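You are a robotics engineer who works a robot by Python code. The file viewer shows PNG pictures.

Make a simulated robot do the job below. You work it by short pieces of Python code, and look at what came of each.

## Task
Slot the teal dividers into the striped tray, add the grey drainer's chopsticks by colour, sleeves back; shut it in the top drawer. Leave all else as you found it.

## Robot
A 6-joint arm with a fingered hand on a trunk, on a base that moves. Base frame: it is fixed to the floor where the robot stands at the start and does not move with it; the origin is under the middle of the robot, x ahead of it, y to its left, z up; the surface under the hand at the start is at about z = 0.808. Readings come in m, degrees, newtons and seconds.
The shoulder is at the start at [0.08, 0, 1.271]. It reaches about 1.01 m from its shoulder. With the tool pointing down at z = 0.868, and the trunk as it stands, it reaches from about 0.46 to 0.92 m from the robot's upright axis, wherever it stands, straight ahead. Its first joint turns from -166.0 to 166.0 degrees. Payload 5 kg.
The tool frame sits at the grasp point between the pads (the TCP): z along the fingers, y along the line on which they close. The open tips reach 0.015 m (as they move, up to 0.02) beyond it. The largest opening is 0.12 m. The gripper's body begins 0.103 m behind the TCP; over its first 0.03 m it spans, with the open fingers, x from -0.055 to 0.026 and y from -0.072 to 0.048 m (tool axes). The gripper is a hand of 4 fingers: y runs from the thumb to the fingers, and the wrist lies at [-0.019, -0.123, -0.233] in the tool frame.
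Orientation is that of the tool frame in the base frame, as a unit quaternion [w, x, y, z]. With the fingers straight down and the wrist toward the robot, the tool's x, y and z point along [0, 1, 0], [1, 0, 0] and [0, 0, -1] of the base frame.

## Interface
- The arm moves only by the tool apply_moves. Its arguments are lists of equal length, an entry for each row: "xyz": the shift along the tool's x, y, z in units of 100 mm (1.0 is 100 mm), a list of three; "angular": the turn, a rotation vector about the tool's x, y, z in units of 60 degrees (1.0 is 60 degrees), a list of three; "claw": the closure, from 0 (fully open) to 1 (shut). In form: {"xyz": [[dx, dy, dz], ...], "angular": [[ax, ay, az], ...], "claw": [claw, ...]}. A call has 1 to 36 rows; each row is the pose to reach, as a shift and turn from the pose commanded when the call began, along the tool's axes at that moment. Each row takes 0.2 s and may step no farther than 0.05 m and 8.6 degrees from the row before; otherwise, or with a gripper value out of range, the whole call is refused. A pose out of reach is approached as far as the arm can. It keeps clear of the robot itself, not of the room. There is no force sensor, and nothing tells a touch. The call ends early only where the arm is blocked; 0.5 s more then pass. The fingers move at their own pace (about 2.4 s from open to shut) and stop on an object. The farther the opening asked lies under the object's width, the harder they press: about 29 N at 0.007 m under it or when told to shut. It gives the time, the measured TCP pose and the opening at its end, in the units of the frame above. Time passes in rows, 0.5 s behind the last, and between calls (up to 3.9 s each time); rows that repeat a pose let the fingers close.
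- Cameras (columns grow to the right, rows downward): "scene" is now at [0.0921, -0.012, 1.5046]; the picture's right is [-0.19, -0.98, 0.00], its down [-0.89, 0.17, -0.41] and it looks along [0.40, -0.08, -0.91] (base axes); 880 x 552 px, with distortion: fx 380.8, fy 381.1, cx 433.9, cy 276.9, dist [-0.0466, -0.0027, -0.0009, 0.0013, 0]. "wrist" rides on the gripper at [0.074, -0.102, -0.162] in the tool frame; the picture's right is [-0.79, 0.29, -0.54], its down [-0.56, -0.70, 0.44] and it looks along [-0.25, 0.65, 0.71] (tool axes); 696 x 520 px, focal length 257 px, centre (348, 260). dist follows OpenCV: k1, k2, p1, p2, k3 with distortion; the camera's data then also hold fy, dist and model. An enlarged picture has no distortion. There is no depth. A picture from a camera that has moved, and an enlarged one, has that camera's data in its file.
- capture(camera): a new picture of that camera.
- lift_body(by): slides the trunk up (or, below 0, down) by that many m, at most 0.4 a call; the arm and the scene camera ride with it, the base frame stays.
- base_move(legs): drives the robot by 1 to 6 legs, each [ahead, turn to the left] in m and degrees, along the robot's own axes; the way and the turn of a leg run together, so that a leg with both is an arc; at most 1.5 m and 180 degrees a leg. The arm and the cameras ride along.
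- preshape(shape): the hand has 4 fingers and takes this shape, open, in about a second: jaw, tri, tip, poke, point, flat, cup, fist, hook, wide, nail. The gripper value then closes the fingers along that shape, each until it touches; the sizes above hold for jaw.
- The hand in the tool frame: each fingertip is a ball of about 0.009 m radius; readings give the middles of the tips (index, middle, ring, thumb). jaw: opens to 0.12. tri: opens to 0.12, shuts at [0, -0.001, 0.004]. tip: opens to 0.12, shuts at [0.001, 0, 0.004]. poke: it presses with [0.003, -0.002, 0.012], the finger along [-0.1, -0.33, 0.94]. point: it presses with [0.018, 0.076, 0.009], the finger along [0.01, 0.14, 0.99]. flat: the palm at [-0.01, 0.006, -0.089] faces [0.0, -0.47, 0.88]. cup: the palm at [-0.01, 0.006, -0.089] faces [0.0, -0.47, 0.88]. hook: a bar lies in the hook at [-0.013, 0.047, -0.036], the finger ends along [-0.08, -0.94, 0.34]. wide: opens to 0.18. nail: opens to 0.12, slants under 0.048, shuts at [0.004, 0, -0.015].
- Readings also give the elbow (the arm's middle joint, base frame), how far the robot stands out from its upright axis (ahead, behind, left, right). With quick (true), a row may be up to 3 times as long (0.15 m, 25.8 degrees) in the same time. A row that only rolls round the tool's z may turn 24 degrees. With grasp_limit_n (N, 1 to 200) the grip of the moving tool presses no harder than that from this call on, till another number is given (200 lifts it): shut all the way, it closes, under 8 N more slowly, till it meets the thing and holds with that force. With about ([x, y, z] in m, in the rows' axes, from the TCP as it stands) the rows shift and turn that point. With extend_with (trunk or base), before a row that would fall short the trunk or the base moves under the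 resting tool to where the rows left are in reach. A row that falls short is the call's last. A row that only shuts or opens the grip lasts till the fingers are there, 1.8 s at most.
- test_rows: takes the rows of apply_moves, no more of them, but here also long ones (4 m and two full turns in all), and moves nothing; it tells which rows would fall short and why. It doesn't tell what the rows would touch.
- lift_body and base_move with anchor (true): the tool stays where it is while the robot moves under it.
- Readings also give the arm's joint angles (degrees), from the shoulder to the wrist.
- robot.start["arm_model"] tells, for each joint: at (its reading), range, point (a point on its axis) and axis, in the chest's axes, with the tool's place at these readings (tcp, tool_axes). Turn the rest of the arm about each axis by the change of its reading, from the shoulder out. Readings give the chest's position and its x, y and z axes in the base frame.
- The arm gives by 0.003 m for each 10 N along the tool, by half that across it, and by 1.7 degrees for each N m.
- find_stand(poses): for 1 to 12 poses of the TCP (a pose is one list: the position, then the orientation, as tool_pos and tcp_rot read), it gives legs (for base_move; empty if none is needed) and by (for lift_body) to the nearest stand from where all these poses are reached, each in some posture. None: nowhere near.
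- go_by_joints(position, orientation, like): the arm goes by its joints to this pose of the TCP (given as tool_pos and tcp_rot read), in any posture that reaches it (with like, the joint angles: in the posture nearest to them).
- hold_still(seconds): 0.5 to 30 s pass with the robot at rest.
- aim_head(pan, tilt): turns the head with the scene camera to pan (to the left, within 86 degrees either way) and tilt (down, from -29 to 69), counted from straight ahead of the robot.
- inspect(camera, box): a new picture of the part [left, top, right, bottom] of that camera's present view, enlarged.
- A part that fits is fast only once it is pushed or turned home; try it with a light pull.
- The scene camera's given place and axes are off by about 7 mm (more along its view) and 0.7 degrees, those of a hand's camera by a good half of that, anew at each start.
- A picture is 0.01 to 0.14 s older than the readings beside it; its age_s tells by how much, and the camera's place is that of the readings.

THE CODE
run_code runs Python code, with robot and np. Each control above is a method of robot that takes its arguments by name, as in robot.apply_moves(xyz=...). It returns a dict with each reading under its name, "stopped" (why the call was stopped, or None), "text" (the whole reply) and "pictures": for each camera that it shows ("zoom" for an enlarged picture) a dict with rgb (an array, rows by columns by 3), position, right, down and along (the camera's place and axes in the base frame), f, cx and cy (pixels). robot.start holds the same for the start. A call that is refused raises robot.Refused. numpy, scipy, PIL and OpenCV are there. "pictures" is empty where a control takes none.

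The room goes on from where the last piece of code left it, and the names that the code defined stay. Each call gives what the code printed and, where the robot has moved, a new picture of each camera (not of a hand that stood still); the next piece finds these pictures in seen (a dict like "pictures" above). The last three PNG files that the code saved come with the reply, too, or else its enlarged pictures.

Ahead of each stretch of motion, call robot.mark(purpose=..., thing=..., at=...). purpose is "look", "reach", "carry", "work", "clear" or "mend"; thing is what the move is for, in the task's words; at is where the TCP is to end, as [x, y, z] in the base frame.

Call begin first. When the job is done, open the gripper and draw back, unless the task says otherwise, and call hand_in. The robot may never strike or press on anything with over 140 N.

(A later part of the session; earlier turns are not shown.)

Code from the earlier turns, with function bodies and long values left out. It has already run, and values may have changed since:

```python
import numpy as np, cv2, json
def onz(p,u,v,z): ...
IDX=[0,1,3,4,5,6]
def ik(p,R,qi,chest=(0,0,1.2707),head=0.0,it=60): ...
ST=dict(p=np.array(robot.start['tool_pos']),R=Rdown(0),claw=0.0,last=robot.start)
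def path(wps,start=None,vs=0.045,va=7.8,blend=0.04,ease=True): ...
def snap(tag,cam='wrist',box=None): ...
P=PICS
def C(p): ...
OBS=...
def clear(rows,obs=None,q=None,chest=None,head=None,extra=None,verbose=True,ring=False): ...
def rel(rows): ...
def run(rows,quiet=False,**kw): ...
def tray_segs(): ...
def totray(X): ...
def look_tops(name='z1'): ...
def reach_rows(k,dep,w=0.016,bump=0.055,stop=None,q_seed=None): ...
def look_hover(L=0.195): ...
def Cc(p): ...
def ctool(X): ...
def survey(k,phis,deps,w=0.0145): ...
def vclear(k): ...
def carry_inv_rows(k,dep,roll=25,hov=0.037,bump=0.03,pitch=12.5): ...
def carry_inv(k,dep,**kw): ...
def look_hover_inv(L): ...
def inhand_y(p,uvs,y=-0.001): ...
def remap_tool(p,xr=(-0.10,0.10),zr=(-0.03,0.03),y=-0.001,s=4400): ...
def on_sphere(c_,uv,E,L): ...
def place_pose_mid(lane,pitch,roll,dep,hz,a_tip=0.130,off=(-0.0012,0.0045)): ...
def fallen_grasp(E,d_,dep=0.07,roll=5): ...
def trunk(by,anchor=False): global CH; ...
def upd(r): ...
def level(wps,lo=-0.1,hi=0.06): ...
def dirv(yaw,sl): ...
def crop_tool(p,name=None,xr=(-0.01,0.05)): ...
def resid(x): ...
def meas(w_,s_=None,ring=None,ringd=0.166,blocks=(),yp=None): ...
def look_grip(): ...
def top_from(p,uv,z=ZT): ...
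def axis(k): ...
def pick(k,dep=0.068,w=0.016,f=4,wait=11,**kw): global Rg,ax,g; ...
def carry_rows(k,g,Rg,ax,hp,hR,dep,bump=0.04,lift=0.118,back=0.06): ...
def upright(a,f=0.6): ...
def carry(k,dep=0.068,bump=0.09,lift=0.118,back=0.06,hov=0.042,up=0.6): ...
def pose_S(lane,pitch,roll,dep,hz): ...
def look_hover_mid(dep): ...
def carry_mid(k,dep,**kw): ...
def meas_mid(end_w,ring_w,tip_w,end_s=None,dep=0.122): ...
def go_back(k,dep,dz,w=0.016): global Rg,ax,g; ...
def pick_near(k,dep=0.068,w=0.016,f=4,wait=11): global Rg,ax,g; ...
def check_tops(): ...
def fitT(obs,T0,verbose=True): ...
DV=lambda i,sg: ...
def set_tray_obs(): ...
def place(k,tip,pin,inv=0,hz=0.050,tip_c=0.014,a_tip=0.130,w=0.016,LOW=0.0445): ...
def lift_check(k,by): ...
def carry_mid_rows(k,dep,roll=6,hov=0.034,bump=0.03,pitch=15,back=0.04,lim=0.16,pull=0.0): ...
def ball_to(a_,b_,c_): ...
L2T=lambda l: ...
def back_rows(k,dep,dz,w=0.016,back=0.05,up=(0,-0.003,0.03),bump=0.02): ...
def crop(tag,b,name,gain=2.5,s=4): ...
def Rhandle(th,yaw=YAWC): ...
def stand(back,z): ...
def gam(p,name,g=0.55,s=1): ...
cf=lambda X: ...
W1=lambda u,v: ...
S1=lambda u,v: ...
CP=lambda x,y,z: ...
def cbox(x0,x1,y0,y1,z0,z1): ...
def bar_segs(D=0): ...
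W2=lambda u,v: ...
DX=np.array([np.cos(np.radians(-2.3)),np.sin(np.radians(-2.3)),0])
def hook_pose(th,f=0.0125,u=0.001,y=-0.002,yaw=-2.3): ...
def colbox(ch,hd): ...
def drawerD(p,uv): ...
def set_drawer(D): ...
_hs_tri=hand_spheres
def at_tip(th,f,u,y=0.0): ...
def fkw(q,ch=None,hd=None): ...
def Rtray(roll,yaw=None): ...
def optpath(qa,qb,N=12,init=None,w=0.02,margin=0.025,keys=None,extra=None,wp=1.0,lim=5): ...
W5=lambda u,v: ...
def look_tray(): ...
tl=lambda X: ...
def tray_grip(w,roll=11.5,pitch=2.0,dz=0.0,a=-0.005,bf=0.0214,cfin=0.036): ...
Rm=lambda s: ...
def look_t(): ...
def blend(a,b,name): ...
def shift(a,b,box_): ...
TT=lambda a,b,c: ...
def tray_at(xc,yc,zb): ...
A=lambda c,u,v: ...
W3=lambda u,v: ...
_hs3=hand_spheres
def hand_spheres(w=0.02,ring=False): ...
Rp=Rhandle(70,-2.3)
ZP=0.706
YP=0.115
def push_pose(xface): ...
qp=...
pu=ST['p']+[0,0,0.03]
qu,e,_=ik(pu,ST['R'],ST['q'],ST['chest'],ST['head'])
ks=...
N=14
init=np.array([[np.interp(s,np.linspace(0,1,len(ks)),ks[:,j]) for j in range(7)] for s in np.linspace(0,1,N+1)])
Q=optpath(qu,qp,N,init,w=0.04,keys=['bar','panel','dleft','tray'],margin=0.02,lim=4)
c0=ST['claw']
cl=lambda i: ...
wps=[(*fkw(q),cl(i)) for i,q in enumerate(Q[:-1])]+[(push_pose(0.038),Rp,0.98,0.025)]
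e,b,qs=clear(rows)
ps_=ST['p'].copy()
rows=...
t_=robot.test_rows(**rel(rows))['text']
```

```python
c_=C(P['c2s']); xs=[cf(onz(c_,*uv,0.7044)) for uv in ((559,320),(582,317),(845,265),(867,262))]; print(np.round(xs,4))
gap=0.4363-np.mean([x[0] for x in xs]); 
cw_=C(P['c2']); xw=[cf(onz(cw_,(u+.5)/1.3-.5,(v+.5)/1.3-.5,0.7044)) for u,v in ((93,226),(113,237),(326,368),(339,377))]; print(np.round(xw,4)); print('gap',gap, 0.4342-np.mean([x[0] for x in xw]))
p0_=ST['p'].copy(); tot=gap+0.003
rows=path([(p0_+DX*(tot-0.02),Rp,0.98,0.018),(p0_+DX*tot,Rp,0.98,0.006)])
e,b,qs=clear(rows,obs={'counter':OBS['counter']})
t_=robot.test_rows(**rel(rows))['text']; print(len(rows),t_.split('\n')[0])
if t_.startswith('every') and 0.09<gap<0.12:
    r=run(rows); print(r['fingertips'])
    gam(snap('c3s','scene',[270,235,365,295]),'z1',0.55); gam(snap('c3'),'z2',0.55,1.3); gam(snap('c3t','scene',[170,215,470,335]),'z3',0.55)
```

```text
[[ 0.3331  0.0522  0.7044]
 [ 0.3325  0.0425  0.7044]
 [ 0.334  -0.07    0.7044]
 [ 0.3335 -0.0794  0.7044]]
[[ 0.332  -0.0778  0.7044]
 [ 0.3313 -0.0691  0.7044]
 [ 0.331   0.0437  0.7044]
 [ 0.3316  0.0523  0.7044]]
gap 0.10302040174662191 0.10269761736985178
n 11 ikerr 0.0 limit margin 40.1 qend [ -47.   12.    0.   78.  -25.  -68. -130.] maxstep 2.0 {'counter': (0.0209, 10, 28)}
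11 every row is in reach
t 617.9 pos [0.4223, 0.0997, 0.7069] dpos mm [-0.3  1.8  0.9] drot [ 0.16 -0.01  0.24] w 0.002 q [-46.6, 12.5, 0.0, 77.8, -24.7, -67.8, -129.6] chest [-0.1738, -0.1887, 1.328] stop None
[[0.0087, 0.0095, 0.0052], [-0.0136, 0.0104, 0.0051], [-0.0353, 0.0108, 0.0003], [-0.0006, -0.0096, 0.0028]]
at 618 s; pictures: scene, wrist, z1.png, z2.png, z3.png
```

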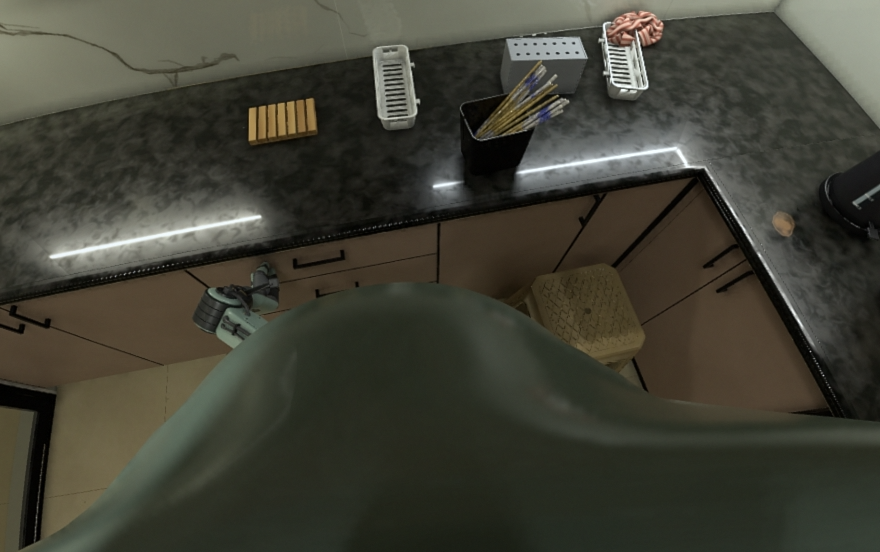

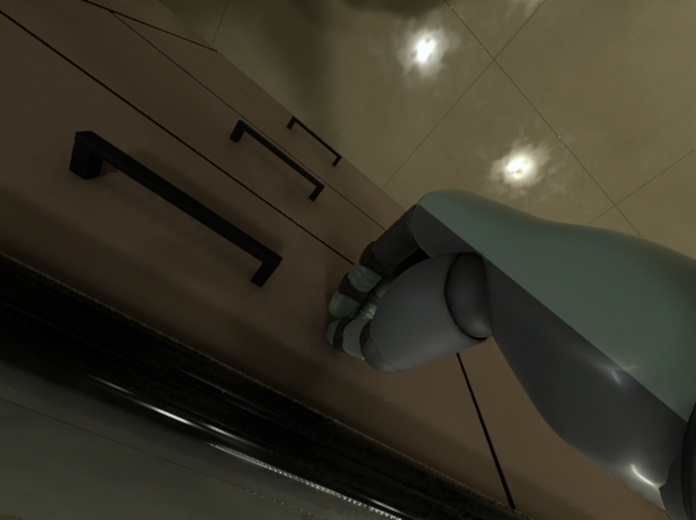

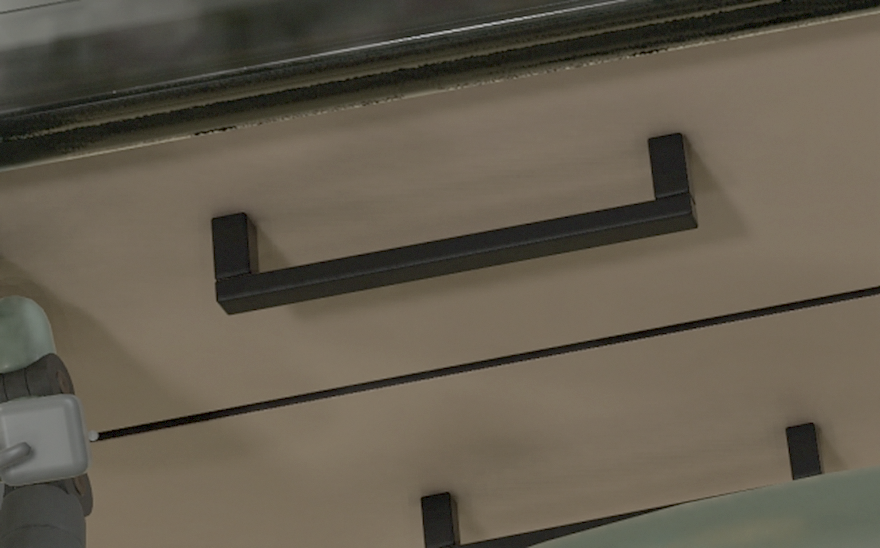

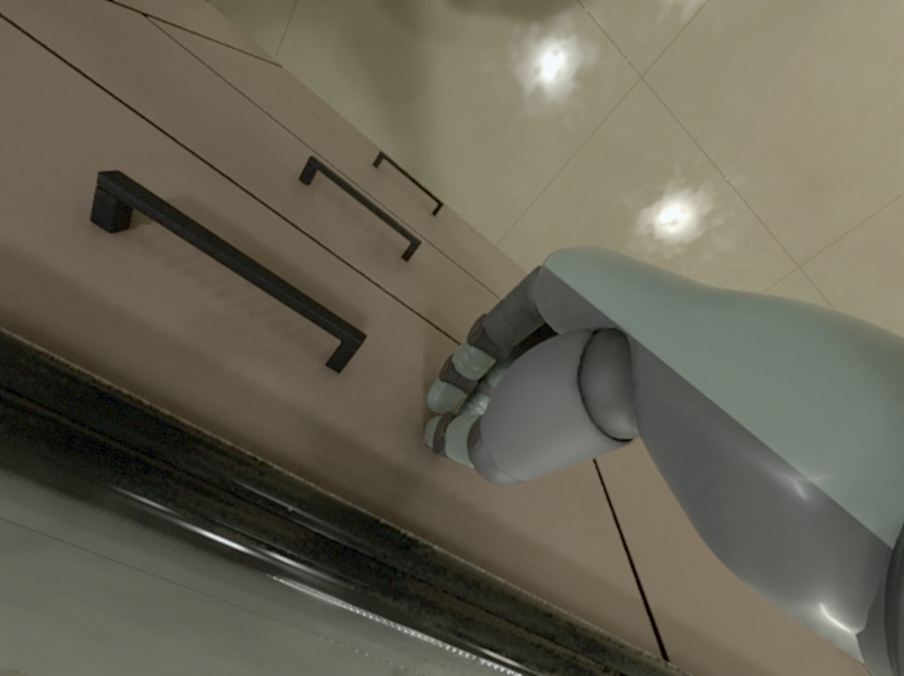

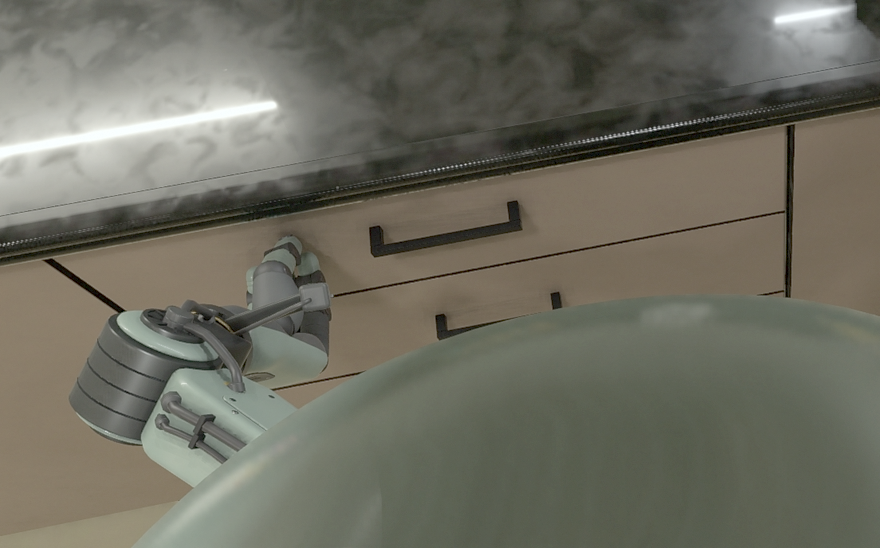

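```python
p0_=ST['p'].copy(); pe=p0_-DX*0.16+[0,0,0.02]
robot.mark(purpose='clear',thing='top drawer',at=[float(x) for x in pe])
rows=path([(p0_-DX*0.055,Rp,0.98,0.022),(pe,Rp,0.0,0.022)])
e,b,qs=clear(rows[1:],obs={k:OBS[k] for k in ('counter','column')}); print([round(c,2) for _,_,c in rows])
if robot.test_rows(**rel(rows))['text'].startswith('every'):
    r=run(rows+[(pe,Rp,0.0)]*3,grasp_limit_n=200); print(r['gripper_width'],r['fingertips'])
    p=snap('e1s','scene',[270,235,365,295]); gam(p,'z1',0.55)
    print('shift of handle',shift('c3s','e1s',[600,110,740,250]),'of counter edge/2nd handle',shift('c3s','e1s',[760,400,850,465]))
    print('post',[cf(onz(C(p),*uv,0.7044)).round(4).tolist() for uv in ((211,216),(681,132))])
    p=snap('e2s','scene',[220,10,700,200]); gam(p,'z2',0.7,1.4)
    p=snap('e3s','scene',[440,15,620,190]); gam(p,'z3',0.7)
```

```text
n 9 ikerr 0.0 limit margin 33.1 qend [ -64.   -1.    0.   98.  -29.  -82. -116.] maxstep 2.8 {'counter': (0.0339, 0, 27)}
[0.98, 0.98, 0.92, 0.73, 0.54, 0.35, 0.16, 0.0, 0.0, 0.0]
t 621.0 pos [0.2637, 0.1048, 0.7265] dpos mm [1.  0.5 0.5] drot [0.05 0.1  0.26] w 0.1178 q [-64.3, -1.2, 0.0, 98.1, -29.3, -81.7, -116.4] chest [-0.173, -0.1885, 1.328] stop None
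0.1178 [[0.0077, 0.0665, 0.0038], [-0.0144, 0.0667, 0.0055], [-0.036, 0.067, 0.0007], [0.0001, -0.068, 0.0028]]
shift of handle [-0.23000000417232513, 0.4699999988079071] of counter edge/2nd handle [-0.3499999940395355, 0.27000001072883606]
post [[0.4369, 0.0526, 0.7044], [0.437, -0.0786, 0.7044]]
at 621 s; pictures: scene, wrist, z1.png, z2.png, z3.png
```

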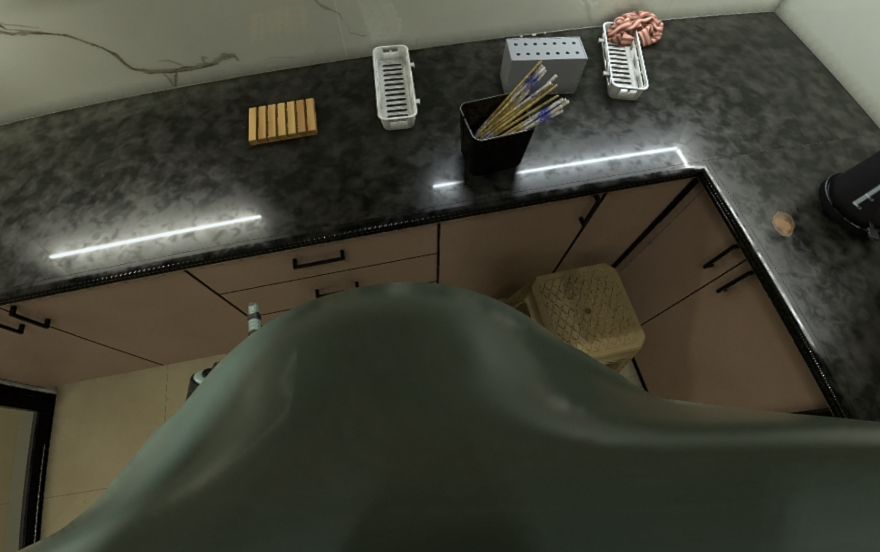

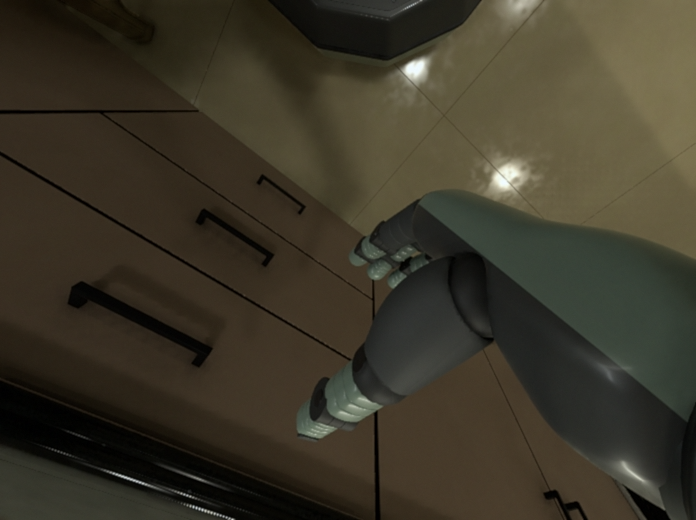

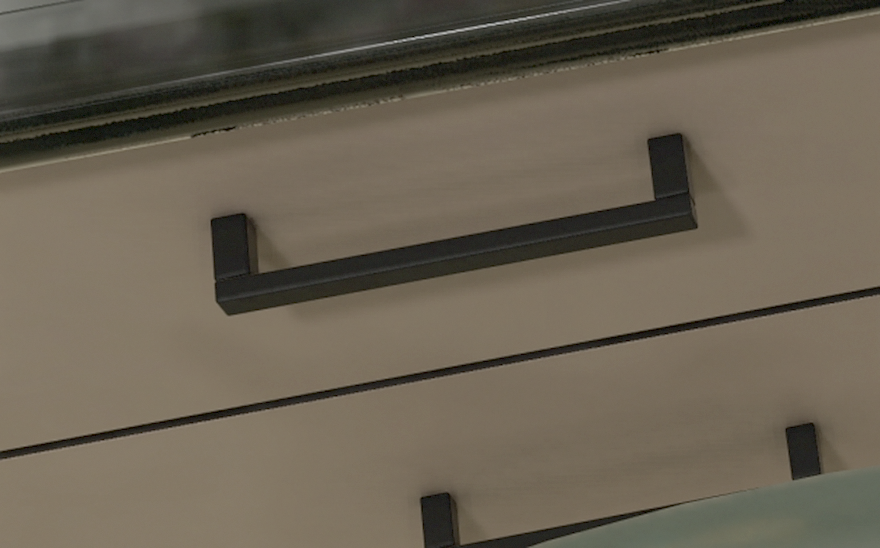

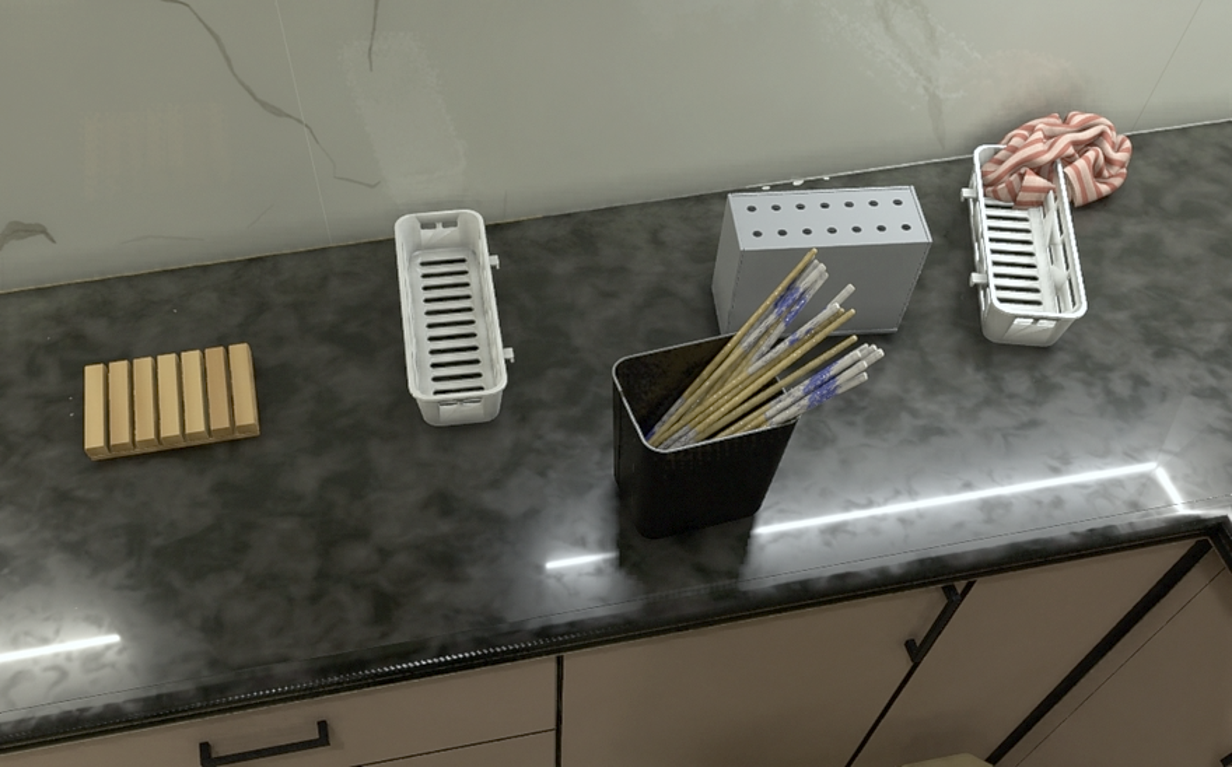

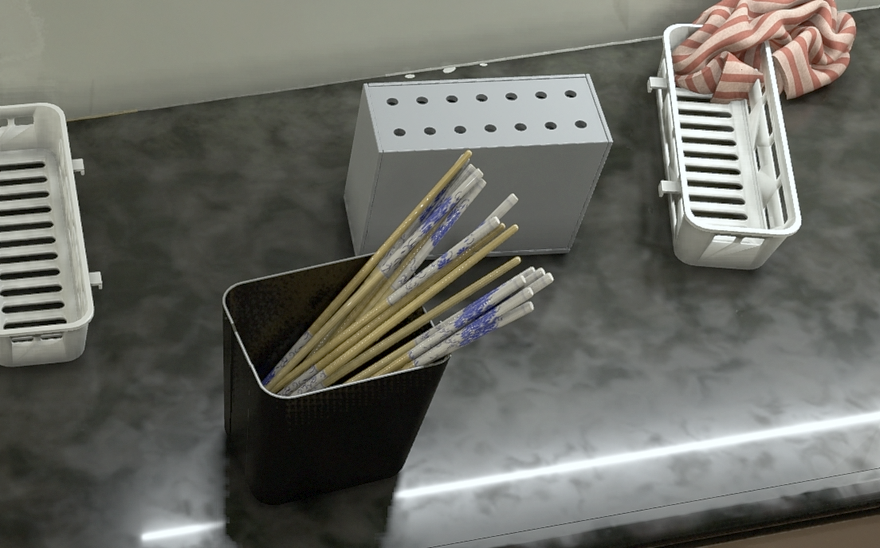

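Request:
hand_in()

```text
Handed in.
```

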